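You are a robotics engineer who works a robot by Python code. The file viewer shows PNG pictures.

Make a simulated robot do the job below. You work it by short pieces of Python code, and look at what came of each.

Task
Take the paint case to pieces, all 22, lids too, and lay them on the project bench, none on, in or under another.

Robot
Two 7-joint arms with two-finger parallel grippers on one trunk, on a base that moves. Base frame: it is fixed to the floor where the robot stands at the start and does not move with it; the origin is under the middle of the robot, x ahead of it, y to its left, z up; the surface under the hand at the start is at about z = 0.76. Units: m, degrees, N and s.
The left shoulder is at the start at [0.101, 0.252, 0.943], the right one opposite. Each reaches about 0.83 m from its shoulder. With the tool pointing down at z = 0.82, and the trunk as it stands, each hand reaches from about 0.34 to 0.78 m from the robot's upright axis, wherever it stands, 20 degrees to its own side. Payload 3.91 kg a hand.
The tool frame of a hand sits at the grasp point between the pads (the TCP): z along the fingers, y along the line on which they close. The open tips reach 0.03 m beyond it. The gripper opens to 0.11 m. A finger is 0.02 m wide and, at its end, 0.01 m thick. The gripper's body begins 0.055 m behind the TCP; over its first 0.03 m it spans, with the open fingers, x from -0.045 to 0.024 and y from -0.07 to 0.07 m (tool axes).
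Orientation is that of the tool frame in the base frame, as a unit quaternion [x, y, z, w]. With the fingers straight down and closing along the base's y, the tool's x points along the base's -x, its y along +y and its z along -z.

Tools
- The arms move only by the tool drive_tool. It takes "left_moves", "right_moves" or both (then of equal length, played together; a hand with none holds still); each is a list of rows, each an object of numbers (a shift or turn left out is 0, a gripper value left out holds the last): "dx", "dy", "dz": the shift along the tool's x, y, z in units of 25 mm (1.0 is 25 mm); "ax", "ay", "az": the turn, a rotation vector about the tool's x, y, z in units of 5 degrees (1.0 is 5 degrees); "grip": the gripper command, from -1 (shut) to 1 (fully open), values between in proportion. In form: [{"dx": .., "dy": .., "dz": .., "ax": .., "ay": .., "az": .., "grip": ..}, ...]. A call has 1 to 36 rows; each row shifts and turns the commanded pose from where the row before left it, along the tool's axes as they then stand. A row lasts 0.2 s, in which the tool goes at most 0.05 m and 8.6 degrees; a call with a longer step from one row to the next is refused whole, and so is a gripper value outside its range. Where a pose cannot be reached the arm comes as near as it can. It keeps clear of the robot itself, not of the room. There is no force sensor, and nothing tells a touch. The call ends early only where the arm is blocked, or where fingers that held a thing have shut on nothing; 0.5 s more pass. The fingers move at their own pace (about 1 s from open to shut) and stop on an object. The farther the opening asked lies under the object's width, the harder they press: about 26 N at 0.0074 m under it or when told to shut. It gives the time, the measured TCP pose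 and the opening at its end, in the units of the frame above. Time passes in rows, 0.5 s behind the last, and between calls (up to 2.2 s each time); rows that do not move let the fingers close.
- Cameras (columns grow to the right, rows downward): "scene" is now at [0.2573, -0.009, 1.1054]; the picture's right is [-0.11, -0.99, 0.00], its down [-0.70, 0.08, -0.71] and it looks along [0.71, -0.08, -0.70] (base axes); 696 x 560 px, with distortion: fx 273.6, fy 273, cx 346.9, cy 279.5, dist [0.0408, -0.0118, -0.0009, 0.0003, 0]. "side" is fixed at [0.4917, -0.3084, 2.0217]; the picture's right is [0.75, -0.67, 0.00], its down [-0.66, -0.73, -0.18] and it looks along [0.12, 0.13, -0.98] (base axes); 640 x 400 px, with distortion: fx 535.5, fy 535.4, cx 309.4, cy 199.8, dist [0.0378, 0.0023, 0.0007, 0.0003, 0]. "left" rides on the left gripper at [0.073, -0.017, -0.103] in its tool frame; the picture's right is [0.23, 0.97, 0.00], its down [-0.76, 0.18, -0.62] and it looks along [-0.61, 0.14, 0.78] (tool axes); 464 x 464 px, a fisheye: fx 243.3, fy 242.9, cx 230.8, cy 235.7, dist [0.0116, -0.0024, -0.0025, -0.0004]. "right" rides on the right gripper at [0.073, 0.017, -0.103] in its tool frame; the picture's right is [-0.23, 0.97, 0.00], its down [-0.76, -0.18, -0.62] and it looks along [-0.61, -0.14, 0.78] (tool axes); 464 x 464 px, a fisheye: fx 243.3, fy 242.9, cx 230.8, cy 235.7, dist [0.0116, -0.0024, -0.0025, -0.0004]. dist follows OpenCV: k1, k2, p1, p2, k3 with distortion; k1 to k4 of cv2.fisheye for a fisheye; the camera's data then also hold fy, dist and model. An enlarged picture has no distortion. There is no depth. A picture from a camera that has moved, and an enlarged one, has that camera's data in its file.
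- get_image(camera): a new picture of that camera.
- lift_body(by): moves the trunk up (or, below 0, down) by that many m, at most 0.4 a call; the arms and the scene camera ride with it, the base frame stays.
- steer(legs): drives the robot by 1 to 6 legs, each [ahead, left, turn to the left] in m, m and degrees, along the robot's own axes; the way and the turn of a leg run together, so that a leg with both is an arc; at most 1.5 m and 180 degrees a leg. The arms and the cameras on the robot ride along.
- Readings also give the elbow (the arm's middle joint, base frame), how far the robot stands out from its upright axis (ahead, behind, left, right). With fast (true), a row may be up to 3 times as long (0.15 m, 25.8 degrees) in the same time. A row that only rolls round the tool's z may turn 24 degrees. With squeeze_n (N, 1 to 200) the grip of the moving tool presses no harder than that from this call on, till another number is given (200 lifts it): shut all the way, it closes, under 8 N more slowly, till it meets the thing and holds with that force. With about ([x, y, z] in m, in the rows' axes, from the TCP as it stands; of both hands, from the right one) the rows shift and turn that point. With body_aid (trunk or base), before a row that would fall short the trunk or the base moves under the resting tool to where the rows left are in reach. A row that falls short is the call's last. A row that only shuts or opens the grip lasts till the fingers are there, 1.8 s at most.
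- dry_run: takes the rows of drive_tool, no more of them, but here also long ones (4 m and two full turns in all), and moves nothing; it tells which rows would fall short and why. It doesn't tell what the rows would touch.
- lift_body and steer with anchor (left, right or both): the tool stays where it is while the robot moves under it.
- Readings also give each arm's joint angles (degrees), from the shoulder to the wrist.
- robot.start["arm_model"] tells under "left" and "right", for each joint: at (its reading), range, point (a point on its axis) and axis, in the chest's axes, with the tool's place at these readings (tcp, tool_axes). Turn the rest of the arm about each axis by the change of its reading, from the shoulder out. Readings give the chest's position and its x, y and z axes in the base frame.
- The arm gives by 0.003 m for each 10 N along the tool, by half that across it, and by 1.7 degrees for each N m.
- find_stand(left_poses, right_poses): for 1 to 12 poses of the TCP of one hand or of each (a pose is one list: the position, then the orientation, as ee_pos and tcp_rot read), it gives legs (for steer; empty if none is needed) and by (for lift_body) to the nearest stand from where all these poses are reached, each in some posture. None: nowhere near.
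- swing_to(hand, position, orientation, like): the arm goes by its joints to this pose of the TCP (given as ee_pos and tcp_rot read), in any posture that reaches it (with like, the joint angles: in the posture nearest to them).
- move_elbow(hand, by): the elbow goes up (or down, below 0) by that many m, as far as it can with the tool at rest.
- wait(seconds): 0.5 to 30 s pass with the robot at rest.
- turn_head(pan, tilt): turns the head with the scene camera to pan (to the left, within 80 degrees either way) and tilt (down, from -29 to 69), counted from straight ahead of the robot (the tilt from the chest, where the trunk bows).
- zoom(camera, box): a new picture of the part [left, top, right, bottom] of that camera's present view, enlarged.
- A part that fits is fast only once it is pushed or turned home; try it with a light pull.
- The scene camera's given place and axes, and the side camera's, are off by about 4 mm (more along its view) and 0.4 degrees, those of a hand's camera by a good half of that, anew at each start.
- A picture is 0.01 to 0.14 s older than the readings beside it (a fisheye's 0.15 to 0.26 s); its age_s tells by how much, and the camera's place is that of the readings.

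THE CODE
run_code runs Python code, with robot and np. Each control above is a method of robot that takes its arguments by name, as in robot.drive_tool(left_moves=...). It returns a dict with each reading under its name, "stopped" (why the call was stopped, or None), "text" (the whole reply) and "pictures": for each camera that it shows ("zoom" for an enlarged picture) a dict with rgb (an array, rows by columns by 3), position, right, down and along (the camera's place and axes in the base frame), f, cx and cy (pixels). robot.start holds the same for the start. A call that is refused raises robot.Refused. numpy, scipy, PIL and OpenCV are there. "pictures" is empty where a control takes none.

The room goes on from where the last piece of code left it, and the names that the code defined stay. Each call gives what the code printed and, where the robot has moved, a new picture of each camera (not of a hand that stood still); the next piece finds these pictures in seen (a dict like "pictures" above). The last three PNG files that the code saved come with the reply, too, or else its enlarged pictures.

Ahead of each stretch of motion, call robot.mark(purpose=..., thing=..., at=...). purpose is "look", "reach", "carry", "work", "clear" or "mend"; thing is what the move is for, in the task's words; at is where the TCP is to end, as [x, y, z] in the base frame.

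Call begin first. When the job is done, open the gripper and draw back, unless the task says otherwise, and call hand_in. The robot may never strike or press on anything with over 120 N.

Request:
begin()

```text
The code runs in /workdir/runs/start0.
time: 0.0
left_ee_pos: [0.4279, 0.0675, 1.0262]
left_tcp_rot: [-0.001, 1.0, 0.001, 0.0]
left_finger_gap: 0.1102
left_joint angles: [150.4, 19.8, -66.8, 98.4, 117.2, -115.2, 89.1]
left_elbow: [0.3957, 0.34, 1.0754]
right_ee_pos: [0.4791, -0.3736, 1.0404]
right_tcp_rot: [0.001, 1.0, 0.0, 0.0]
right_finger_gap: 0.11
right_joint angles: [18.9, 131.2, 40.7, 91.5, 129.4, -100.6, 27.2]
right_elbow: [0.2047, -0.4895, 1.1526]
trunk travel left (down, up): [-0.202, 0.312]
robot x, y, heading: [0.0001, 0.001, -0.1]
stands out: [0.528, 0.324, 0.409, 0.569]
chest position: [0.0834, -0.0003, 0.9561]
chest axes: [[0.779, 0.0, -0.627], [0.0, 1.0, 0.0], [0.627, 0.0, 0.779]]
head pan, tilt: [-6.3, 44.8]
at 0 s; pictures: scene, right, left, side
```

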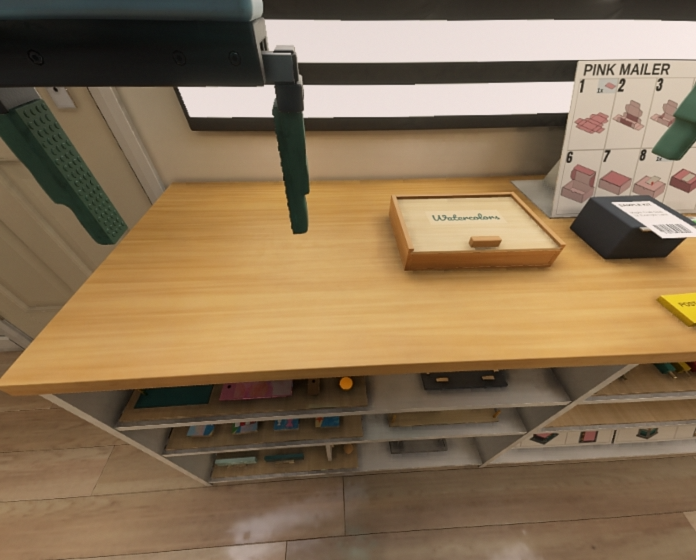

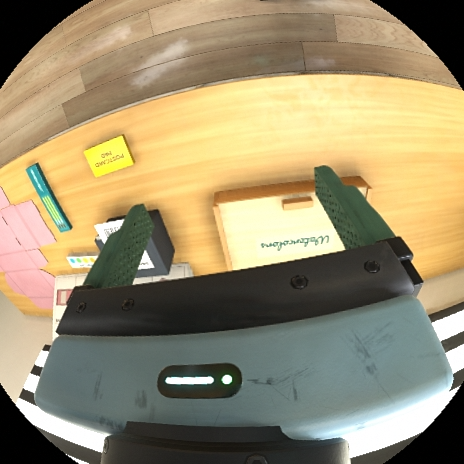

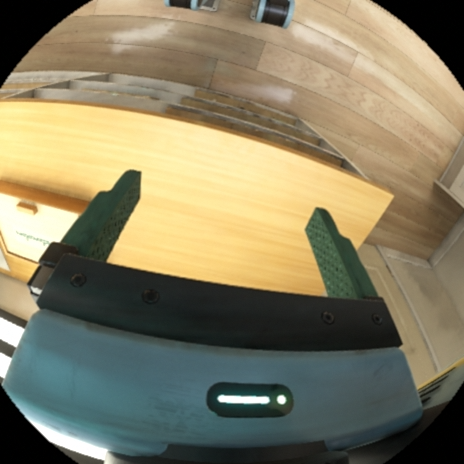

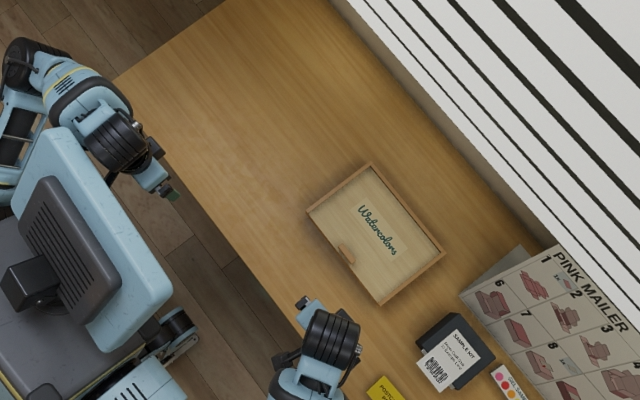

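```python
print(robot.start.keys())
print(robot.start['arm_model'])
for k,v in robot.start['pictures'].items(): print(k,{a:b for a,b in v.items() if a!='rgb'})
z1=robot.zoom(camera='scene',box=[375,160,585,300])
z2=robot.zoom(camera='side',box=[290,150,460,320])
z3=robot.zoom(camera='right',box=[195,140,395,300])
print(z1['text'])
```

```text
dict_keys(['stopped', 'text', 'time', 'left_ee_pos', 'left_tcp_rot', 'left_finger_gap', 'left_joint angles', 'left_elbow', 'right_ee_pos', 'right_tcp_rot', 'right_finger_gap', 'right_joint angles', 'right_elbow', 'trunk travel left (down, up)', 'robot x, y, heading', 'stands out', 'chest position', 'chest axes', 'head pan, tilt', 'pictures', 'arm_model'])
{'left': {'at': [150.45, 19.76, -66.76, 98.37, 117.16, -115.17, 89.14], 'range': [[-66.0, 170.0], [-23.0, 147.0], [-147.0, 147.0], [2.0, 144.0], [-164.0, 164.0], [-115.0, 115.0], [-172.0, 172.0]], 'point': [[0.02, 0.182, 0.0], [0.02, 0.252, 0.0], [0.0663, 0.2858, 0.0817], [0.1688, 0.3386, 0.2864], [0.1566, 0.2559, 0.3462], [0.1032, 0.0669, 0.4174], [0.1377, 0.0669, 0.3746]], 'axis': [[0.0, -1.0, 0.0], [-0.8699, 0.0, 0.4932], [-0.4642, -0.3381, -0.8187], [0.8651, -0.3713, -0.3372], [0.2556, 0.9048, -0.3407], [-0.7789, -0.0161, -0.6269], [-0.627, 0.0005, 0.779]], 'slides': [False, False, False, False, False, False, False], 'tcp': [0.2224, 0.0668, 0.2694], 'tool_axes': [[-0.779, -0.0011, -0.627], [-0.0006, 1.0, -0.0011], [0.627, -0.0005, -0.779]]}, 'right': {'at': [18.85, 131.21, 40.65, 91.55, 129.42, -100.62, 27.2], 'range': [[-66.0, 170.0], [-23.0, 147.0], [-147.0, 147.0], [2.0, 144.0], [-164.0, 164.0], [-115.0, 115.0], [-172.0, 172.0]], 'point': [[0.02, -0.182, 0.0], [0.02, -0.252, 0.0], [-0.0013, -0.3271, 0.0622], [-0.0341, -0.4895, 0.2288], [0.0156, -0.4675, 0.316], [0.1336, -0.3737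, 0.4606], [0.1681, -0.3737, 0.4178]], 'axis': [[0.0, -1.0, 0.0], [-0.9463, 0.0, -0.3231], [-0.2129, -0.7523, 0.6235], [-0.801, 0.4998, 0.3296], [0.5651, 0.4493, 0.6919], [0.3558, -0.8894, 0.287], [0.6274, -0.0002, -0.7787]], 'slides': [False, False, False, False, False, False, False], 'tcp': [0.2528, -0.3737, 0.3126], 'tool_axes': [[-0.7787, 0.0, -0.6274], [0.0001, 1.0, -0.0002], [0.6274, -0.0002, -0.7787]]}}
scene {'position': array([ 0.2573, -0.009 ,  1.1054]), 'right': array([-0.1093, -0.994 ,  0.    ]), 'down': array([-0.6999,  0.077 , -0.7101]), 'along': array([ 0.7058, -0.0776, -0.7041]), 'f': 273.6, 'cx': 346.9, 'cy': 279.5, 'fy': 273.0, 'dist': array([ 0.0408, -0.0118, -0.0009,  0.0003,  0.    ]), 'model': 'radial', 'age_s': 0.038}
right {'position': array([ 0.406 , -0.3562,  1.1429]), 'right': array([2.282e-01, 9.737e-01, 7.000e-04]), 'down': array([ 0.762 , -0.179 ,  0.6224]), 'along': array([ 0.606 , -0.1414, -0.7828]), 'f': 243.3, 'cx': 230.8, 'cy': 235.7, 'fy': 242.9, 'dist': array([ 0.0116, -0.0024, -0.0025, -0.0004]), 'model': 'fisheye', 'age_s': 0.205}
left {'position': array([0.3536, 0.0503, 1.1283]), 'right': array([-2.278e-01,  9.737e-01, -4.000e-04]), 'down': array([0.7617, 0.1785, 0.6228]), 'along': array([ 0.6066,  0.1416, -0.7823]), 'f': 243.3, 'cx': 230.8, 'cy': 235.7, 'fy': 242.9, 'dist': array([ 0.0116, -0.0024, -0.0025, -0.0004]), 'model': 'fisheye', 'age_s': 0.208}
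side {'position': array([ 0.4917, -0.3084,  2.0217]), 'right': array([ 0.7459, -0.6661,  0.    ]), 'down': array([-0.6558, -0.7343, -0.1754]), 'along': array([ 0.1169,  0.1309, -0.9845]), 'f': 535.5, 'cx': 309.4, 'cy': 199.8, 'fy': 535.4, 'dist': array([0.0378, 0.0023, 0.0007, 0.0003, 0.    ]), 'model': 'radial', 'age_s': 0.023}
3.40 times; it has an f, cx and cy of its own
at 0 s; pictures: 002_zoom.png, 003_zoom.png, 004_zoom.png
```

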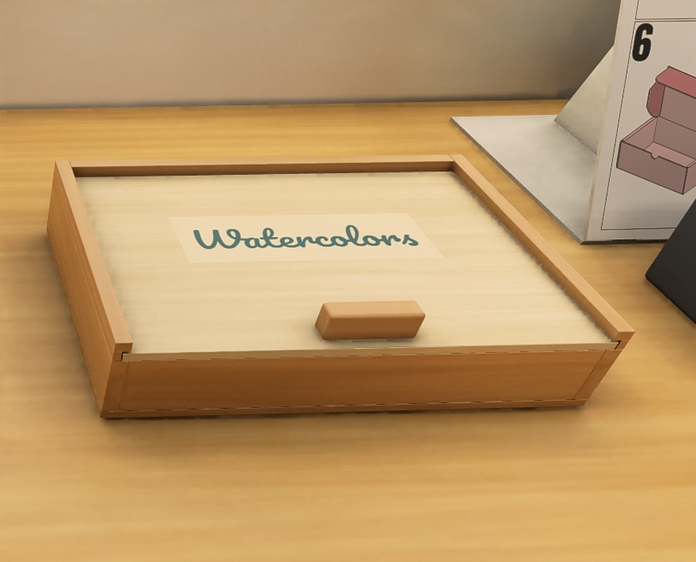

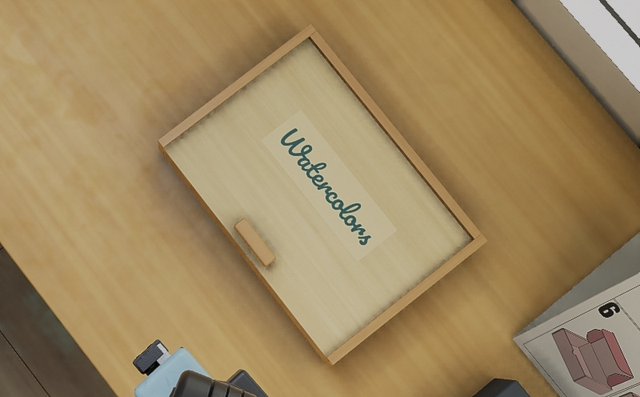

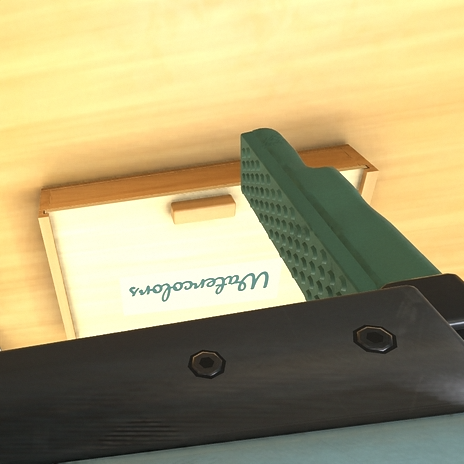

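```python
import cv2
from PIL import Image, ImageDraw
from scipy.spatial.transform import Rotation as Rot, Slerp
np.set_printoptions(precision=4,suppress=True,linewidth=160)
def camR(c):
    R=np.stack([c['right'],c['down'],c['along']],1).astype(float)
    u,s,vt=np.linalg.svd(R); return u@vt
def camK(c): return np.array([[c['f'],0,c['cx']],[0,c.get('fy',c['f']),c['cy']],[0,0,1.]])
def ray(c,u,v):
    K=camK(c); p=np.array([[[u,v]]],float); m=c.get('model')
    if c.get('dist') is None or m is None: x=np.array([(u-K[0,2])/K[0,0],(v-K[1,2])/K[1,1]])
    elif m=='fisheye': x=cv2.fisheye.undistortPoints(p,K,np.array(c['dist'],float))[0,0]
    else: x=cv2.undistortPoints(p,K,np.array(c['dist'],float))[0,0]
    d=camR(c)@np.array([x[0],x[1],1.]); return np.array(c['position'],float),d/np.linalg.norm(d)
def proj(c,P):
    P=np.atleast_2d(np.array(P,float)); Q=(P-c['position'])@camR(c); K=camK(c); m=c.get('model')
    if c.get('dist') is None or m is None: return np.stack([Q[:,0]/Q[:,2]*K[0,0]+K[0,2],Q[:,1]/Q[:,2]*K[1,1]+K[1,2]],1)
    if m=='fisheye': return cv2.fisheye.projectPoints(Q[None],np.zeros(3),np.zeros(3),K,np.array(c['dist'],float))[0][0]
    return cv2.projectPoints(Q,np.zeros(3),np.zeros(3),K,np.array(c['dist'],float))[0][:,0]
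def onz(c,u,v,z):
    o,d=ray(c,u,v); return o+d*(z-o[2])/d[2]
def tri(*obs):
    A=np.zeros((3,3));b=np.zeros(3);rs=[]
    for c,u,v in obs:
        o,d=ray(c,u,v);M=np.eye(3)-np.outer(d,d);A+=M;b+=M@o;rs.append((o,M))
    P=np.linalg.solve(A,b); return P,[round(float(np.linalg.norm(M@(P-o))),4) for o,M in rs]
def Z(cam,box): return robot.zoom(camera=cam,box=[float(b) for b in box])['pictures']['zoom']
a=z1['pictures']['zoom'];b=z2['pictures']['zoom'];c=z3['pictures']['zoom']
for q in (a,b,c): print({k:v for k,v in q.items() if k!='rgb'})
print('FL top',tri((a,114,344),(b,159,142),(c,378,169)))
print('FR top',tri((a,635,332),(b,332,364),(c,38,216)))
print('BL top',tri((a,55,160),(b,311,25)))
print('BR top',tri((a,463,154),(b,487,240)))
print('FL bot',tri((a,102,417),(c,348,144)))
print('FR bot',tri((a,583,405),(c,42,187)))
S0=robot.start['pictures']
print('bench corner',tri((S0['scene'],0,385),(S0['left'],394,194)))
for uv in [(0,385),(172,183),(350,365),(690,352),(510,180)]: print(uv,onz(S0['scene'],*uv,0.76))
for uv in [(112,80),(225,0),(330,0),(520,225),(180,195),(300,335)]: print(uv,onz(S0['side'],*uv,0.76))
```

```text
{'position': array([ 0.2573, -0.009 ,  1.1054]), 'right': array([-0.1093, -0.994 ,  0.    ]), 'down': array([-0.6999,  0.077 , -0.7101]), 'along': array([ 0.7058, -0.0776, -0.7041]), 'f': 930.6, 'cx': -94.7, 'cy': 447.8, 'age_s': 0.038}
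{'position': array([ 0.4917, -0.3084,  2.0217]), 'right': array([ 0.7459, -0.6661,  0.    ]), 'down': array([-0.6558, -0.7343, -0.1754]), 'along': array([ 0.1169,  0.1309, -0.9845]), 'f': 1252.2, 'cx': 167.1, 'cy': 116.3, 'age_s': 0.023}
{'position': array([ 0.406 , -0.3562,  1.1429]), 'right': array([0.2282, 0.9737, 0.0007]), 'down': array([ 0.762 , -0.179 ,  0.6224]), 'along': array([ 0.606 , -0.1414, -0.7828]), 'f': 461.3, 'cx': 71.8, 'cy': 272.0, 'age_s': 0.205}
FL top (array([ 0.6159, -0.1587,  0.8095]), [0.0034, 0.004, 0.0024])
FR top (array([ 0.5966, -0.4289,  0.8095]), [0.0029, 0.0035, 0.0024])
BL top (array([ 0.8052, -0.1708,  0.8106]), [0.0034, 0.0034])
BR top (array([ 0.7873, -0.4418,  0.8089]), [0.0027, 0.0027])
FL bot (array([ 0.6203, -0.1578,  0.7563]), [0.0007, 0.0007])
FR bot (array([ 0.6017, -0.4304,  0.7539]), [0.0002, 0.0002])
bench corner (array([0.4623, 0.4067, 0.7608]), [0.0, 0.0])
(0, 385) [0.4628 0.4077 0.76  ]
(172, 183) [1.0246 0.3832 0.76  ]
(350, 365) [ 0.4386 -0.0332  0.76  ]
(690, 352) [ 0.4103 -0.5001  0.76  ]
(510, 180) [ 0.942  -0.5364  0.76  ]
(112, 80) [0.4777 0.4098 0.76  ]
(225, 0) [0.8257 0.3886 0.76  ]
(330, 0) [1.0256 0.2106 0.76  ]
(520, 225) [ 0.9718 -0.5165  0.76  ]
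(180, 195) [0.4184 0.0743 0.76  ]
(300, 335) [ 0.4165 -0.3603  0.76  ]
at 0 s; pictures: none, as the robot has not moved
```

```python
a=Z('scene',[440,210,530,275]); b=Z('side',[325,235,375,275]); c=Z('right',[260,175,335,235])
for uv,z in [((175,310),0.12),((195,335),0.07),((160,350),0.2)]: print(uv,onz(S0['side'],*uv,z))
for uv,z in [((185,8),0.07),((275,25),0.07)]: print(uv,onz(S0['left'],*uv,z))
print('shelf foot',onz(S0['scene'],210,485,0),onz(S0['scene'],482,465,0))
```

```text
(175, 310) [ 0.1116 -0.0346  0.12  ]
(195, 335) [ 0.0996 -0.1414  0.07  ]
(160, 350) [ 0.0108 -0.1128  0.2   ]
(185, 8) [ 0.111  -0.1898  0.07  ]
(275, 25) [0.1078 0.1698 0.07  ]
shelf foot [0.477  0.4103 0.    ] [ 0.4329 -0.4849  0.    ]
at 0 s; pictures: 005_zoom.png, 006_zoom.png, 007_zoom.png
```

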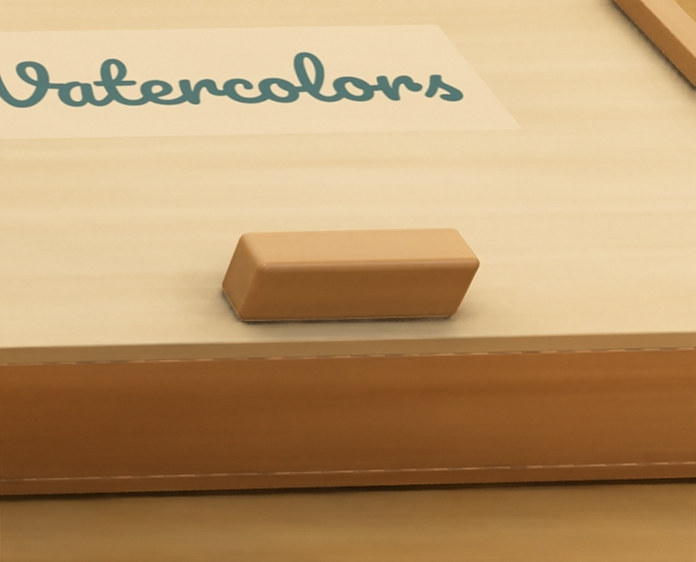

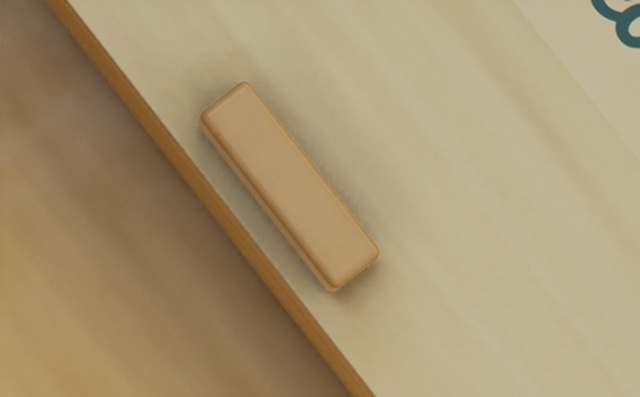

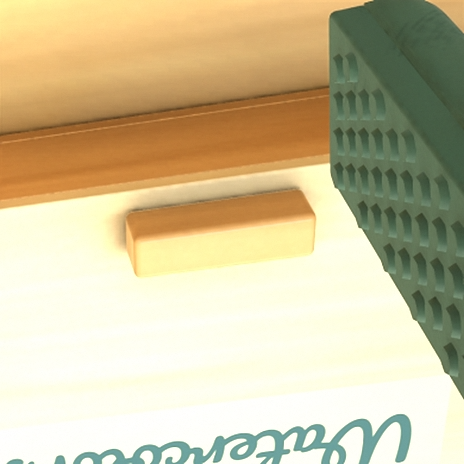

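```python
print('h FL',tri((a,259,267),(b,201,117),(c,316,213)),tri((a,259,267),(c,316,213)))
print('h FR',tri((a,481,262),(b,336,289),(c,133,241)),tri((a,481,262),(c,133,241)))
print('h BL',tri((a,242,232),(b,246,80),(c,313,252)),tri((a,242,232),(c,313,252)))
print('h BR',tri((a,457,227),(b,381,253),(c,136,277)),tri((a,457,227),(c,136,277)))
print('h FLb',tri((a,240,321),(c,298,187)))
print('h FRb',tri((a,452,316),(c,125,212)))
def Rdown(yaw,tilt=0,tdir=0):
    # yaw: rotation about world z from the start orientation; tilt: fingers lean toward world direction tdir (deg)
    R=Rot.from_euler('z',yaw,degrees=True)*Rot.from_quat([0,1,0,0])
    t=np.radians(tdir); ax=np.array([np.sin(t),-np.cos(t),0])
    return Rot.from_rotvec(ax*np.radians(tilt))*R
def pose(p,R): return [float(x) for x in p]+[float(x) for x in R.as_quat()]
for yaw in (86,-94):
  for h in ('left','right'):
    ps=[pose([0.627,-0.295,0.835],Rdown(yaw)),pose([0.43,-0.28,0.835],Rdown(yaw))]
    print(yaw,h,robot.find_stand(**{h+'_poses':ps})['text'])
    print('   +',robot.find_stand(**{h+'_poses':ps+[pose([0.80,0.22,0.80],Rdown(yaw))]})['text'])
```

```text
h FL (array([ 0.6146, -0.2697,  0.8188]), [0.003, 0.0038, 0.0027]) (array([ 0.6196, -0.2696,  0.8153]), [0.0002, 0.0002])
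h FR (array([ 0.6114, -0.3191,  0.8189]), [0.0029, 0.0039, 0.0032]) (array([ 0.6171, -0.32  ,  0.8147]), [0.0004, 0.0004])
h BL (array([ 0.6272, -0.2707,  0.8191]), [0.0025, 0.0031, 0.0024]) (array([ 0.6318, -0.2708,  0.816 ]), [0.0002, 0.0002])
h BR (array([ 0.6239, -0.3197,  0.8192]), [0.0027, 0.0034, 0.0026]) (array([ 0.6289, -0.3204,  0.8155]), [0.0003, 0.0003])
h FLb (array([ 0.6198, -0.2704,  0.7998]), [0.0001, 0.0001])
h FRb (array([ 0.6169, -0.3195,  0.7994]), [0.0001, 0.0001])
86 left legs: [[0.15, -0.15, 0.0], [0.0, 0.0, -15.0]]
by: 0.0
   + legs: [[0.15, -0.15, 0.0], [0.0, 0.0, -15.0]]
by: 0.0
86 right legs: [[0.075, 0.0, 0.0]]
by: 0.0
   + legs: [[0.15, 0.15, 0.0], [0.0, 0.0, 30.0]]
by: 0.0
-94 left legs: [[0.15, -0.15, 0.0], [0.0, 0.0, -15.0]]
by: 0.0
   + legs: [[0.15, -0.15, 0.0], [0.0, 0.0, -15.0]]
by: 0.0
-94 right legs: [[0.075, 0.0, 0.0]]
by: 0.0
   + legs: [[0.15, 0.15, 0.0], [0.0, 0.0, 30.0]]
by: 0.0
at 0 s; pictures: scene, side
```

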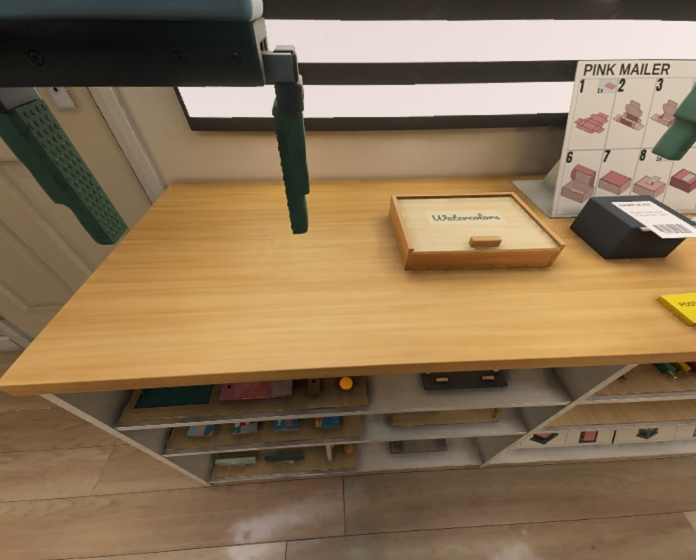

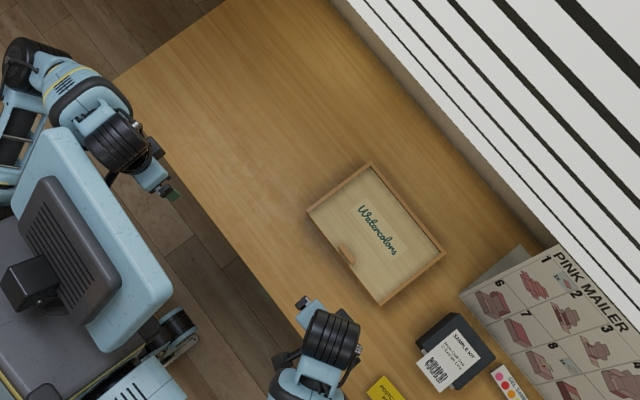

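```python
ST=dict(robot.start)
def upd(r):
    for k,v in r.items():
        if k not in('pictures','text'): ST[k]=v
    return r
def cur(h): return np.array(ST[h+'_ee_pos'],float),Rot.from_quat(ST[h+'_tcp_rot'])
def g2c(w): return float(np.clip(w/0.055-1,-1,1))
def mkrow(p,R,p2,R2,g=None):
    d=R.inv().apply(np.array(p2)-p)/0.025; a=(R.inv()*R2).as_rotvec(degrees=True)/5
    r=dict(dx=float(d[0]),dy=float(d[1]),dz=float(d[2]),ax=float(a[0]),ay=float(a[1]),az=float(a[2]))
    if g is not None: r['grip']=g2c(g)
    return r
def longrows(h,wps):
    p,R=cur(h); rows=[]
    for w in wps:
        rows.append(mkrow(p,R,w[0],w[1])); p,R=np.array(w[0],float),w[1]
    return rows
def dry(h,wps,stand=None):
    if stand is not None:
        s0=ST['robot x, y, heading']
        Rz=Rot.from_euler('z',s0[2]-stand[2],degrees=True)
        wps=[(Rz.apply(np.array(w[0])-[stand[0],stand[1],0])+[s0[0],s0[1],0],Rz*w[1]) for w in wps]
    try: return robot.dry_run(**{h+'_moves':longrows(h,wps)})['text']
    except robot.Refused as e: return 'REF '+str(e)
for st in [(0.15,-0.12,-4),(0.2,-0.1,-4),(0.2,-0.2,-4),(0.2,0,-4)]:
  for h,pl in (('right',[0.80,0.02]),('left',[0.80,0.22])):
    for yaw in (86,-94):
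        R=Rdown(yaw)
        print(st,h,yaw,dry(h,[([0.624,-0.295,0.9],R),([0.624,-0.295,0.83],R),([0.43,-0.28,0.83],R),([0.43,-0.28,0.88],R),(pl+[0.86],R),(pl+[0.79],R)],st).replace('\n',' | '))
```

```text
(0.15, -0.12, -4) right 86 right hand would fall short: row 3, 4, 5, 6 (row 3: joint 4 at its end (1 is at the shoulder); short by 0.029 m and 0.0 degrees; no clear posture reaches the last pose from here; it does with the base 0.071 m ahead and 0.071 to the left; it does with the tool turned by [21.0, -21.0, 0.0] degrees about the base axes; with body_aid the robot looks for a place from which the rows are in reach)
(0.15, -0.12, -4) right -94 right hand would fall short: row 3, 4, 5, 6 (row 3: joint 2, 7 at its end (1 is at the shoulder); short by 0.075 m and 0.0 degrees; no clear posture reaches the last pose from here; it does with the base 0.071 m ahead and 0.071 to the left; it does with the tool turned by [21.0, -21.0, 0.0] degrees about the base axes; with body_aid the robot looks for a place from which the rows are in reach)
(0.15, -0.12, -4) left 86 left hand would fall short: row 1, 2, 3, 4, 5 (row 1: the arm would meet the robot's body; short by 0.012 m and 4.0 degrees; another posture of the arm reaches the last pose; with body_aid the robot looks for a place from which the rows are in reach)
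(0.15, -0.12, -4) left -94 left hand would fall short: row 1, 2, 3, 4 (row 1: the arm would meet the robot's body; short by 0.022 m and 8.0 degrees; another posture of the arm reaches the last pose; with body_aid the robot looks for a place from which the rows are in reach)
(0.2, -0.1, -4) right 86 right hand would fall short: row 3, 4, 5, 6 (row 3: joint 4 at its end (1 is at the shoulder); short by 0.088 m and 0.0 degrees; no clear posture reaches the last pose from here; it does with the base 0.071 m ahead and 0.071 to the left; it does with the tool turned by [11.0, -11.0, 0.0] degrees about the base axes; with body_aid the robot looks for a place from which the rows are in reach)
(0.2, -0.1, -4) right -94 right hand would fall short: row 3, 4, 5, 6 (row 3: joint 2, 4, 7 at its end (1 is at the shoulder); short by 0.088 m and 0.0 degrees; no clear posture reaches the last pose from here; it does with the base 0.071 m ahead and 0.071 to the left; it does with the tool turned by [11.0, -11.0, 0.0] degrees about the base axes; with body_aid the robot looks for a place from which the rows are in reach)
(0.2, -0.1, -4) left 86 left hand would fall short: row 1, 2, 3, 4, 5 (row 1: the arm would meet the robot's body; short by 0.025 m and 8.0 degrees; another posture of the arm reaches the last pose; with body_aid the robot looks for a place from which the rows are in reach)
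(0.2, -0.1, -4) left -94 left hand would fall short: row 1, 2, 3, 4, 5 (row 1: the arm would meet the robot's body; short by 0.038 m and 13.0 degrees; another posture of the arm reaches the last pose; with body_aid the robot looks for a place from which the rows are in reach)
(0.2, -0.2, -4) right 86 right hand would fall short: row 1, 2, 3, 4, 5, 6 (row 1: joint 2 at its end (1 is at the shoulder); short by 0.052 m and 14.0 degrees; no clear posture reaches the last pose from here; it does with the base 0.0 m ahead and 0.2 to the left; with body_aid the robot looks for a place from which the rows are in reach)
(0.2, -0.2, -4) right -94 right hand would fall short: row 1, 2, 3, 4, 5, 6 (row 1: joint 2 at its end (1 is at the shoulder); short by 0.051 m and 13.0 degrees; no clear posture reaches the last pose from here; it does with the base 0.0 m ahead and 0.2 to the left; with body_aid the robot looks for a place from which the rows are in reach)
(0.2, -0.2, -4) left 86 left hand would fall short: row 3, 4, 5 (row 3: joint 1, 7 at its end (1 is at the shoulder); short by 0.18 m and 0.0 degrees; another posture of the arm reaches the last pose; with body_aid the robot looks for a place from which the rows are in reach)
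(0.2, -0.2, -4) left -94 left hand would fall short: row 3, 4, 5 (row 3: the arm would meet the robot's body; short by 0.056 m and 0.0 degrees; another posture of the arm reaches the last pose; with body_aid the robot looks for a place from which the rows are in reach)
(0.2, 0, -4) right 86 right hand would fall short: row 3, 4, 5, 6 (row 3: joint 4 at its end (1 is at the shoulder); short by 0.098 m and 0.0 degrees; another posture of the arm reaches the last pose; with body_aid the robot looks for a place from which the rows are in reach)
(0.2, 0, -4) right -94 right hand would fall short: row 3, 4, 5, 6 (row 3: joint 4 at its end (1 is at the shoulder); short by 0.098 m and 0.0 degrees; another posture of the arm reaches the last pose; with body_aid the robot looks for a place from which the rows are in reach)
(0.2, 0, -4) left 86 left hand would fall short: row 1, 2, 3, 4, 5 (row 1: the arm would meet the robot's body; short by 0.136 m and 35.0 degrees; another posture of the arm reaches the last pose; with body_aid the robot looks for a place from which the rows are in reach)
(0.2, 0, -4) left -94 left hand would fall short: row 1, 2, 3, 4, 5 (row 1: the arm would meet the robot's body; short by 0.148 m and 38.0 degrees; another posture of the arm reaches the last pose; with body_aid the robot looks for a place from which the rows are in reach)
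at 0 s; pictures: scene, side
```

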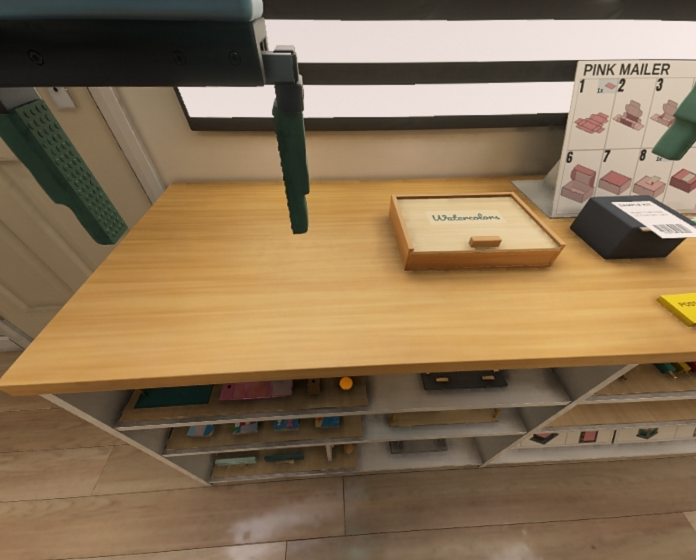

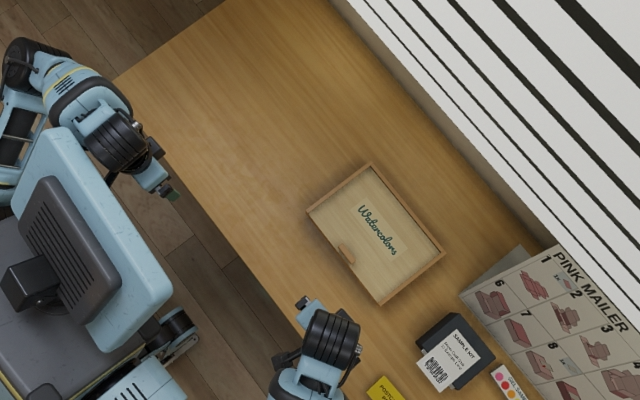

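```python
import re
def short(t):
    t=t.replace('\n',' | '); t=re.sub(r'; with body_aid.*','',t); t=t.replace(' (1 is at the shoulder)','').replace('hand would fall short','X'); return t[:170]
for st in [(0.10,-0.2,-4),(0.13,-0.2,-4),(0.16,-0.2,-4),(0.13,-0.26,-4),(0.13,-0.15,-15),(0.16,-0.1,-20)]:
  for h,pl in (('left',[0.78,0.22]),):
    for yaw in (86,-4,-94):
        R=Rdown(yaw)
        print(st,yaw,short(dry(h,[([0.624,-0.15,0.92],R),([0.624,-0.295,0.88],R),([0.624,-0.295,0.83],R),([0.435,-0.28,0.83],R),([0.46,-0.2,0.87],R),(pl+[0.86],R),(pl+[0.79],R)],st)))
```

```text
(0.1, -0.2, -4) 86 left X: row 4, 5, 6 (row 4: joint 1, 7 at its end; short by 0.08 m and 0.0 degrees; another posture of the arm reaches the last pose
(0.1, -0.2, -4) -4 every row is in reach
(0.1, -0.2, -4) -94 every row is in reach
(0.13, -0.2, -4) 86 left X: row 4, 5, 6 (row 4: joint 1, 7 at its end; short by 0.108 m and 0.0 degrees; another posture of the arm reaches the last pose
(0.13, -0.2, -4) -4 left X: row 4, 5, 6 (row 4: the arm would meet the robot's body; short by 0.015 m and 0.0 degrees; another posture of the arm reaches the last pose
(0.13, -0.2, -4) -94 every row is in reach
(0.16, -0.2, -4) 86 left X: row 4, 5, 6 (row 4: joint 1, 7 at its end; short by 0.139 m and 0.0 degrees; another posture of the arm reaches the last pose
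(0.16, -0.2, -4) -4 left X: row 4, 5, 6 (row 4: the arm would meet the robot's body; short by 0.045 m and 0.0 degrees; another posture of the arm reaches the last pose
(0.16, -0.2, -4) -94 left X: row 4, 5 (row 4: the arm would meet the robot's body; short by 0.012 m and 0.0 degrees; another posture of the arm reaches the last pose
(0.13, -0.26, -4) 86 left X: row 4, 5, 6 (row 4: joint 1, 7 at its end; short by 0.115 m and 0.0 degrees; another posture of the arm reaches the last pose
(0.13, -0.26, -4) -4 left X: row 4, 5, 6 (row 4: the arm would meet the robot's body; short by 0.019 m and 0.0 degrees; another posture of the arm reaches the last pose
(0.13, -0.26, -4) -94 every row is in reach
(0.13, -0.15, -15) 86 left X: row 4, 5, 6 (row 4: joint 1, 7 at its end; short by 0.148 m and 0.0 degrees; another posture of the arm reaches the last pose
(0.13, -0.15, -15) -4 left X: row 5, 6 (row 5: the arm would meet the robot's body; short by 0.068 m and 0.0 degrees; another posture of the arm reaches the last pose
(0.13, -0.15, -15) -94 every row is in reach
(0.16, -0.1, -20) 86 left X: row 1, 2, 4, 5, 6 (row 1: joint 1, 7 at its end; short by 0.006 m and 6.0 degrees; another posture of the arm reaches the last pose
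(0.16, -0.1, -20) -4 left X: row 5, 6 (row 5: the arm would meet the robot's body; short by 0.085 m and 0.0 degrees; another posture of the arm reaches the last pose
(0.16, -0.1, -20) -94 every row is in reach
at 0 s; pictures: scene, side
```

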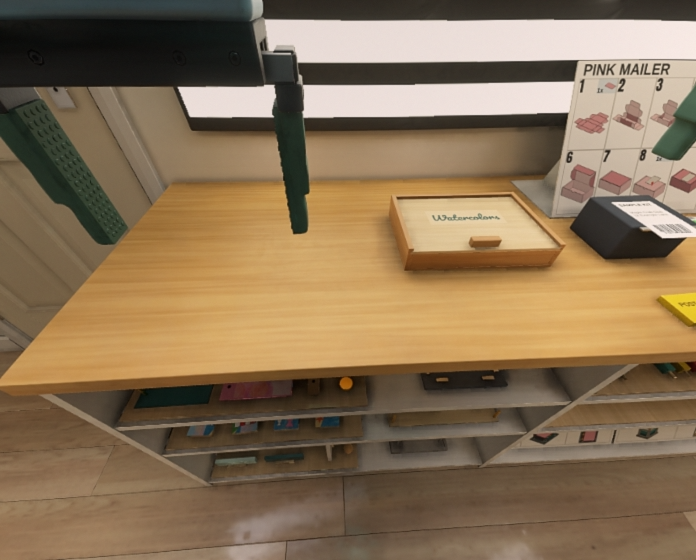

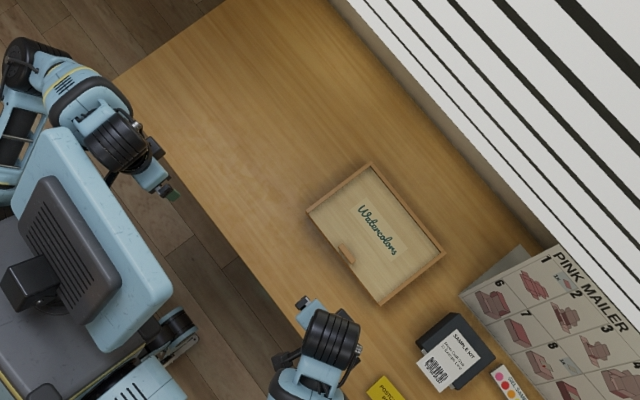

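```python
sc,sd=S0['scene'],S0['side']
print('board BL',tri((sc,550,217),(sd,459,293)))
print('board TL',tri((sc,578,60),(sd,558,245)))
print('board bottom dir',onz(sd,515,398,0.757))
print('kit',tri((sc,591,197),(sd,457,313)),tri((sc,632,232),(sd,416,342)))
print('pad',onz(sc,658,296,0.765),onz(sc,686,320,0.765))
R=Rdown(-94)
for st in [(0.14,-0.19,-4),(0.14,-0.17,-4)]:
  print(short(dry('left',[([0.624,-0.15,0.92],R),([0.624,-0.295,0.88],R),([0.624,-0.295,0.83],R),([0.43,-0.28,0.83],R),([0.44,-0.2,0.87],R),([0.80,0.22,0.86],R),([0.81,0.23,0.79],R)],st)))
```

```text
board BL (array([ 0.756 , -0.5331,  0.7569]), [0.0023, 0.0023])
board TL (array([ 0.9016, -0.5423,  1.0195]), [0.005, 0.005])
board bottom dir [ 0.6847 -0.7794  0.757 ]
kit (array([ 0.7085, -0.5468,  0.8298]), [0.0034, 0.0034]) (array([ 0.5984, -0.5345,  0.825 ]), [0.0008, 0.0008])
pad [ 0.5053 -0.5412  0.765 ] [ 0.4572 -0.5391  0.765 ]
left X: row 5 (row 5: the arm would meet the robot's body; short by 0.014 m and 0.0 degrees; another posture of the arm reaches the last pose
left X: row 5 (row 5: the arm would meet the robot's body; short by 0.01 m and 0.0 degrees; another posture of the arm reaches the last pose
at 0 s; pictures: scene, side
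```

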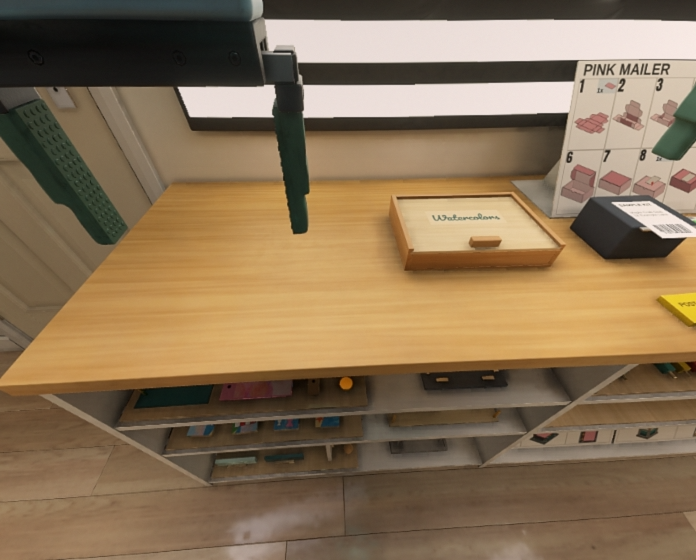

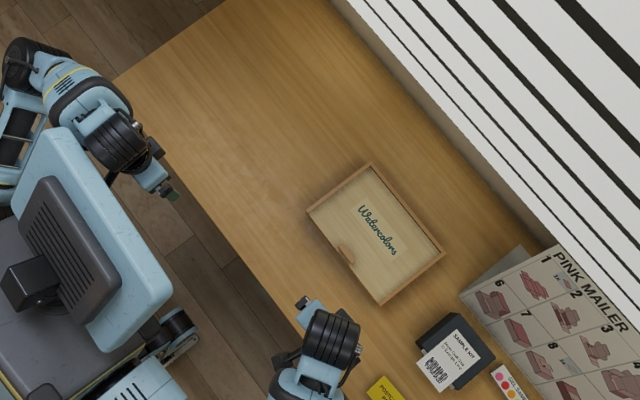

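```python
robot.mark(purpose='reach',thing='sliding lid of the paint case',at=[0.624,-0.295,0.834])
r=upd(robot.steer(legs=[[0.132,-0.186,-4.0]])); print(r['text'])
```

```text
time: 2.5
left_ee_pos: [0.5541, -0.1575, 1.0255]
left_tcp_rot: [0.035, 0.999, 0.001, 0.0]
left_finger_gap: 0.1102
left_joint angles: [150.4, 19.8, -66.8, 98.4, 117.2, -115.2, 89.1]
left_elbow: [0.5413, 0.1142, 1.0727]
right_ee_pos: [0.5749, -0.5993, 1.041]
right_tcp_rot: [0.036, 0.999, 0.0, 0.0]
right_finger_gap: 0.11
right_joint angles: [18.9, 131.2, 40.7, 91.5, 129.4, -100.6, 27.2]
right_elbow: [0.293, -0.6927, 1.1537]
trunk travel left (down, up): [-0.202, 0.312]
robot x, y, heading: [0.126, -0.1974, -4.2]
stands out: [0.528, 0.324, 0.409, 0.569]
chest position: [0.2086, -0.1994, 0.9564]
chest axes: [[0.777, -0.0554, -0.6271], [0.0712, 0.9975, 0.0002], [0.6255, -0.0448, 0.7789]]
head pan, tilt: [-6.3, 44.8]
at 3 s; pictures: scene, right, left, side
```

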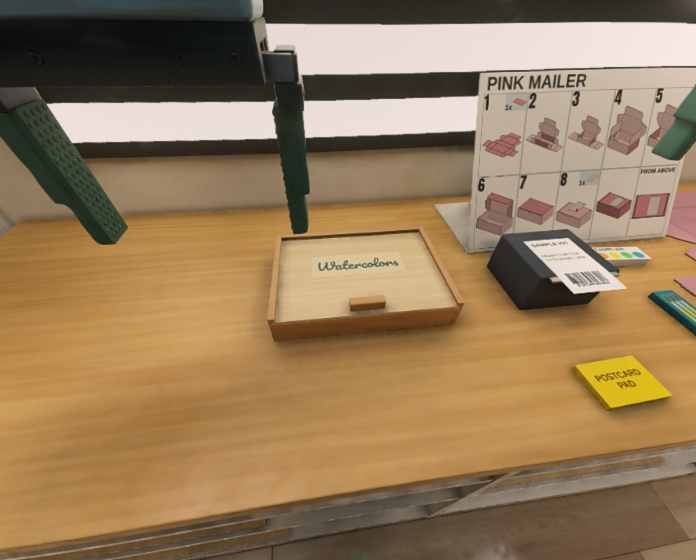

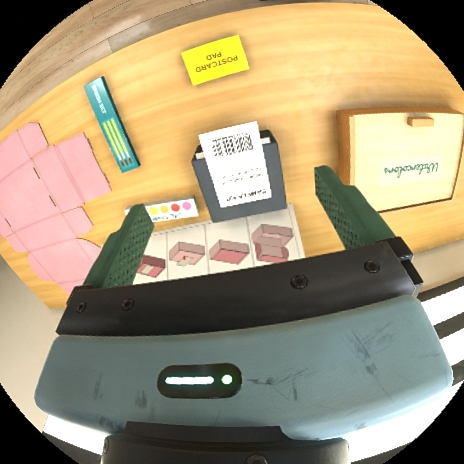

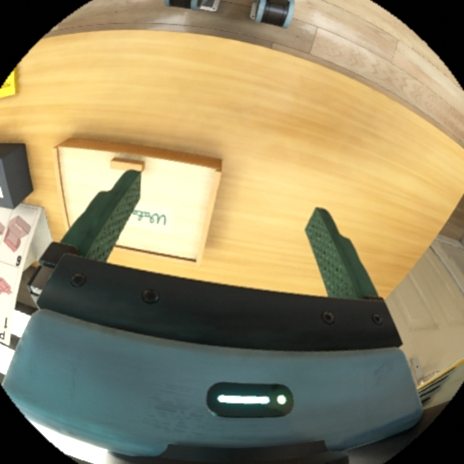

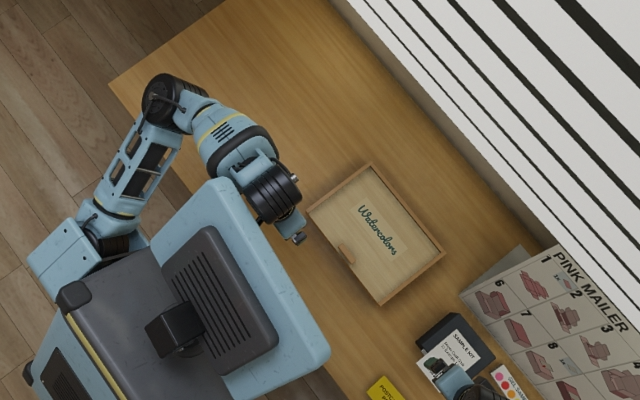

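```python
a1=Z('scene',[255,205,475,360]); l1=Z('left',[40,110,240,290]); r1=Z('right',[320,85,464,229])
```

```text
at 3 s; pictures: 058_zoom.png, 059_zoom.png, 060_zoom.png
```

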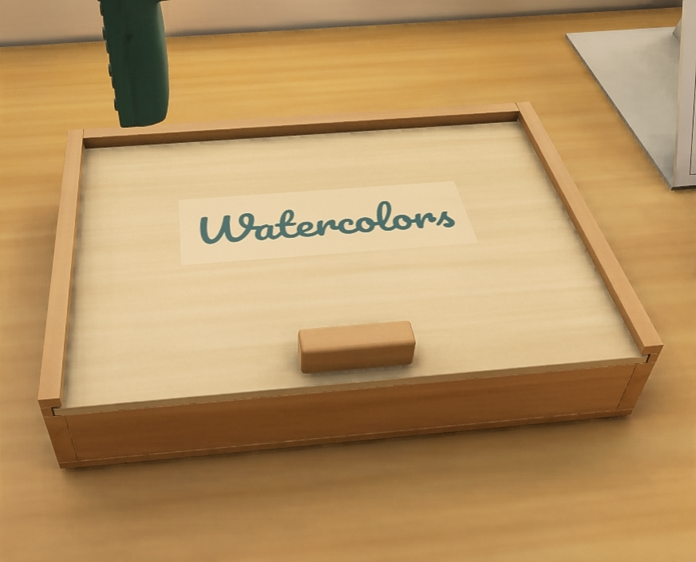

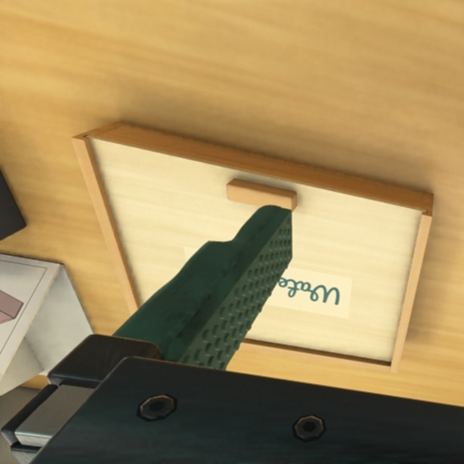

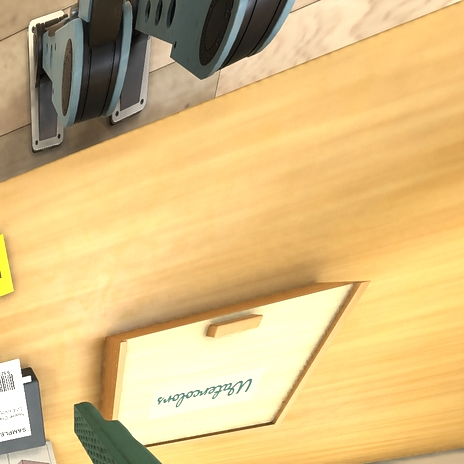

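```python
a0=z1['pictures']['zoom'];b0=z2['pictures']['zoom'];c0=z3['pictures']['zoom']
FL=tri((a0,114,344),(c0,378,169),(a1,38,400),(l1,432,217),(r1,369,281));print(FL)
FR=tri((a0,635,332),(c0,38,216),(a1,663,346),(l1,71,137),(r1,120,342));print(FR)
BL=tri((a0,55,160),(a1,68,130),(l1,398,373));print(BL)
BR=tri((a0,463,154),(a1,529,101));print(BR)
print('FLb',tri((a0,102,417),(c0,348,144),(a1,59,468),(l1,433,194)))
print('FRb',tri((a0,583,405),(c0,42,187),(a1,631,414),(l1,119,121),(r1,105,337)))
print('hFL',tri((a,259,267),(c,316,213),(a1,300,349),(l1,293,196)))
print('hFR',tri((a,481,262),(c,133,241),(a1,416,340),(l1,226,183)))
print('hBR',tri((a,457,227),(c,136,277),(a1,411,321),(l1,227,199)))
print('hFLb',tri((a,240,321),(c,298,187),(a1,302,373)))
pts=[onz(a1,*uv,0.806) for uv in [(38,400),(663,346),(529,101),(68,130)]];print(np.array(pts))
for i in range(4):
    d=pts[(i+1)%4]-pts[i];print(np.linalg.norm(d),np.degrees(np.arctan2(d[1],d[0])))
pts=[onz(b0,*uv,0.806) for uv in [(159,142),(332,364),(487,240),(311,25)]];print(np.array(pts))
for i in range(4):
    d=pts[(i+1)%4]-pts[i];print(np.linalg.norm(d),np.degrees(np.arctan2(d[1],d[0])))
```

```text
(array([ 0.6202, -0.1571,  0.8074]), [0.0007, 0.0006, 0.0023, 0.0031, 0.001])
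(array([ 0.5999, -0.4307,  0.8084]), [0.0022, 0.0002, 0.002, 0.0044, 0.0006])
(array([ 0.8158, -0.1703,  0.8068]), [0.0004, 0.0028, 0.003])
(array([ 0.792 , -0.4418,  0.8078]), [0.0004, 0.0004])
FLb (array([ 0.6202, -0.1576,  0.7563]), [0.0007, 0.0008, 0.0035, 0.003])
FRb (array([ 0.6004, -0.4302,  0.7563]), [0.0017, 0.0002, 0.0014, 0.0031, 0.0009])
hFL (array([ 0.6186, -0.2698,  0.8165]), [0.0009, 0.0004, 0.0018, 0.0025])
hFR (array([ 0.6159, -0.3204,  0.816 ]), [0.0013, 0.0008, 0.0016, 0.003])
hBR (array([ 0.628 , -0.3212,  0.8165]), [0.0014, 0.001, 0.002, 0.0035])
hFLb (array([ 0.6195, -0.2699,  0.7997]), [0.0005, 0.0006, 0.001])
[[ 0.6197 -0.155   0.806 ]
 [ 0.5998 -0.4303  0.806 ]
 [ 0.7951 -0.4431  0.806 ]
 [ 0.8151 -0.1677  0.806 ]]
0.2759975735174012 -94.14113059329597
0.19569400498565293 -3.7545776966642412
0.2761227353980978 85.8345481431068
0.19581209631082 176.2818059179537
[[ 0.613  -0.1606  0.806 ]
 [ 0.5935 -0.4302  0.806 ]
 [ 0.7861 -0.4441  0.806 ]
 [ 0.805  -0.1735  0.806 ]]
0.27026159857311516 -94.12960695862411
0.19310513849014077 -4.136077810404263
0.2713142467866765 86.01886083225169
0.19240485110345648 176.17709444245833
at 3 s; pictures: none, as the robot has not moved
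```

```python
ZB=0.756; YAW=-4.0
EX=np.array([np.cos(np.radians(YAW)),np.sin(np.radians(YAW)),0]); EY=np.array([-EX[1],EX[0],0]); EZ=np.array([0,0,1.])
CMD={h:cur(h) for h in('left','right')}
LOG=[]
def W(p,R=None,g=None,v=0.22,r=0.03): return dict(p=np.array(p,float),R=R,g=g,v=v,r=r)
def plan(h,wps,acc=0.5,wmax=38.):
    p0,R0=CMD[h]; P=[p0];Rs=[R0]
    for w in wps: P.append(w['p']);Rs.append(w['R'] if w['R'] is not None else Rs[-1])
    n=len(wps); L=[np.linalg.norm(P[i+1]-P[i]) for i in range(n)]
    def lin(i,t): return P[i]+(P[i+1]-P[i])*t
    def rot(i,t): return Rs[i]*Rot.from_rotvec((Rs[i].inv()*Rs[i+1]).as_rotvec()*t)
    rr=[0]+[min(wps[i]['r'],0.49*L[i],0.49*L[i+1]) for i in range(n-1)]+[0]
    S=[]
    for i in range(n):
        t0=rr[i]/L[i] if L[i]>1e-9 else 0; t1=1-(rr[i+1]/L[i] if L[i]>1e-9 else 0)
        for t in np.linspace(t0,t1,40): S.append((lin(i,t),rot(i,t),i))
        if i<n-1 and rr[i+1]>1e-6:
            t2=rr[i+1]/L[i+1];A,B,C=lin(i,t1),P[i+1],lin(i+1,t2)
            for s in np.linspace(0,1,22)[1:-1]:
                S.append(((1-s)**2*A+2*s*(1-s)*B+s*s*C, rot(i,t1+(1-t1)*2*s) if s<.5 else rot(i+1,t2*(2*s-1)), i if s<.5 else i+1))
    m=len(S); ds=np.zeros(m-1); vm=np.zeros(m-1)
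    for k in range(m-1):
        v=wps[S[k+1][2]]['v']; d=np.linalg.norm(S[k+1][0]-S[k][0]); an=np.degrees((S[k][1].inv()*S[k+1][1]).magnitude())
        ds[k]=max(d,an/wmax*v,1e-9); vm[k]=v
    v=np.r_[0,np.minimum(vm[:-1],vm[1:]),0]
    for k in range(m-1): v[k+1]=min(v[k+1],np.sqrt(v[k]**2+2*acc*ds[k]))
    for k in range(m-2,-1,-1): v[k]=min(v[k],np.sqrt(v[k+1]**2+2*acc*ds[k]))
    T=np.r_[0,np.cumsum(2*ds/np.maximum(v[:-1]+v[1:],1e-6))]
    N=max(1,int(np.ceil(T[-1]/0.2))); out=[]
    for t in np.linspace(0,T[-1],N+1)[1:]:
        k=int(min(max(np.searchsorted(T,t)-1,0),m-2)); f=float(np.clip((t-T[k])/max(T[k+1]-T[k],1e-12),0,1))
        g=None
        for j in range(S[k][2]+1):
            if wps[j]['g'] is not None: g=wps[j]['g']
        out.append((S[k][0]+(S[k+1][0]-S[k][0])*f,S[k][1]*Rot.from_rotvec((S[k][1].inv()*S[k+1][1]).as_rotvec()*f),g))
    return out
def torows(h,tr):
    p,R=CMD[h];rows=[]
    for q,Q,g in tr: rows.append(mkrow(p,R,q,Q,g));p,R=q,Q
    return rows
class Stop(Exception): pass
def play(trs,check=True,**kw):
    N=max(len(t) for t in trs.values())
    trs={h:t+[(t[-1][0],t[-1][1],None)]*(N-len(t)) for h,t in trs.items()}
    for s in range(0,N,36):
        part={h:t[s:s+36] for h,t in trs.items()}; args={h+'_moves':torows(h,t) for h,t in part.items()}
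        if check:
            t=robot.dry_run(**args)['text']
            if 'fall short' in t: raise Stop('dry: '+t)
        r=upd(robot.drive_tool(**args,**kw))
        for h,t in part.items():
            CMD[h]=(t[-1][0],t[-1][1]); p,R=cur(h); e=p-CMD[h][0]; er=(R*CMD[h][1].inv()).as_rotvec(degrees=True)
            LOG.append((h,CMD[h][0],e,er))
            print(h,'t',r['time'],'rows',len(t),'pos',p,'err mm',np.round(e*1000,1),'deg',np.round(er,1),'gap',r[h+'_finger_gap'])
        if r['stopped']:
            for h in part: CMD[h]=cur(h)
            raise Stop(str(r['stopped']))
    return r
def go(h,wps,check=True,**kw): return play({h:plan(h,wps)},check,**kw)
def go2(lw,rw,check=True,**kw): return play({'left':plan('left',lw),'right':plan('right',rw)},check,**kw)
def grip(h,w,**kw): return play({h:[(CMD[h][0],CMD[h][1],w)]},False,**kw)
HND=np.array([0.6235,-0.2955,0.832]); RL=Rdown(-94)
print(short(dry('left',[(HND+EZ*0.035,RL),(HND,RL),(HND-EX*0.197,RL),(HND-EX*0.197+EY*0.02+EZ*0.035,RL),([0.47,-0.12,0.87],RL),([0.80,0.22,0.84],RL),([0.80,0.22,0.79],RL)])))
r=go('left',[W(HND+EZ*0.07,RL,g=0.04),W(HND+EZ*0.035,v=0.12)])
print(r['text'])
```

```text
every row is in reach
left t 6.1 rows 16 pos [ 0.6238 -0.2974  0.866 ] err mm [ 0.3 -1.9 -1. ] deg [ 0.1  0.1 -0.1] gap 0.0401
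time: 6.1
left_ee_pos: [0.6238, -0.2974, 0.866]
left_tcp_rot: [0.732, 0.681, 0.0, -0.001]
left_finger_gap: 0.0401
left_joint angles: [139.6, 0.8, -84.0, 79.9, 99.8, -97.8, -9.7]
left_elbow: [0.567, 0.0017, 1.01]
right_ee_pos: [0.5749, -0.5995, 1.0412]
right_tcp_rot: [0.036, 0.999, 0.0, 0.0]
right_finger_gap: 0.11
right_joint angles: [18.7, 131.2, 40.6, 91.7, 129.4, -100.5, 27.2]
right_elbow: [0.2892, -0.6939, 1.1558]
left joints allow a turn about the tool's z of: [160.0, -190.0]
trunk travel left (down, up): [-0.202, 0.312]
robot x, y, heading: [0.1261, -0.1977, -4.2]
stands out: [0.563, 0.324, 0.309, 0.569]
chest position: [0.208, -0.1987, 0.9568]
chest axes: [[0.7777, -0.0555, -0.6262], [0.0713, 0.9975, 0.0], [0.6246, -0.0446, 0.7796]]
head pan, tilt: [-6.3, 44.8]
at 6 s; pictures: scene, left, side
```

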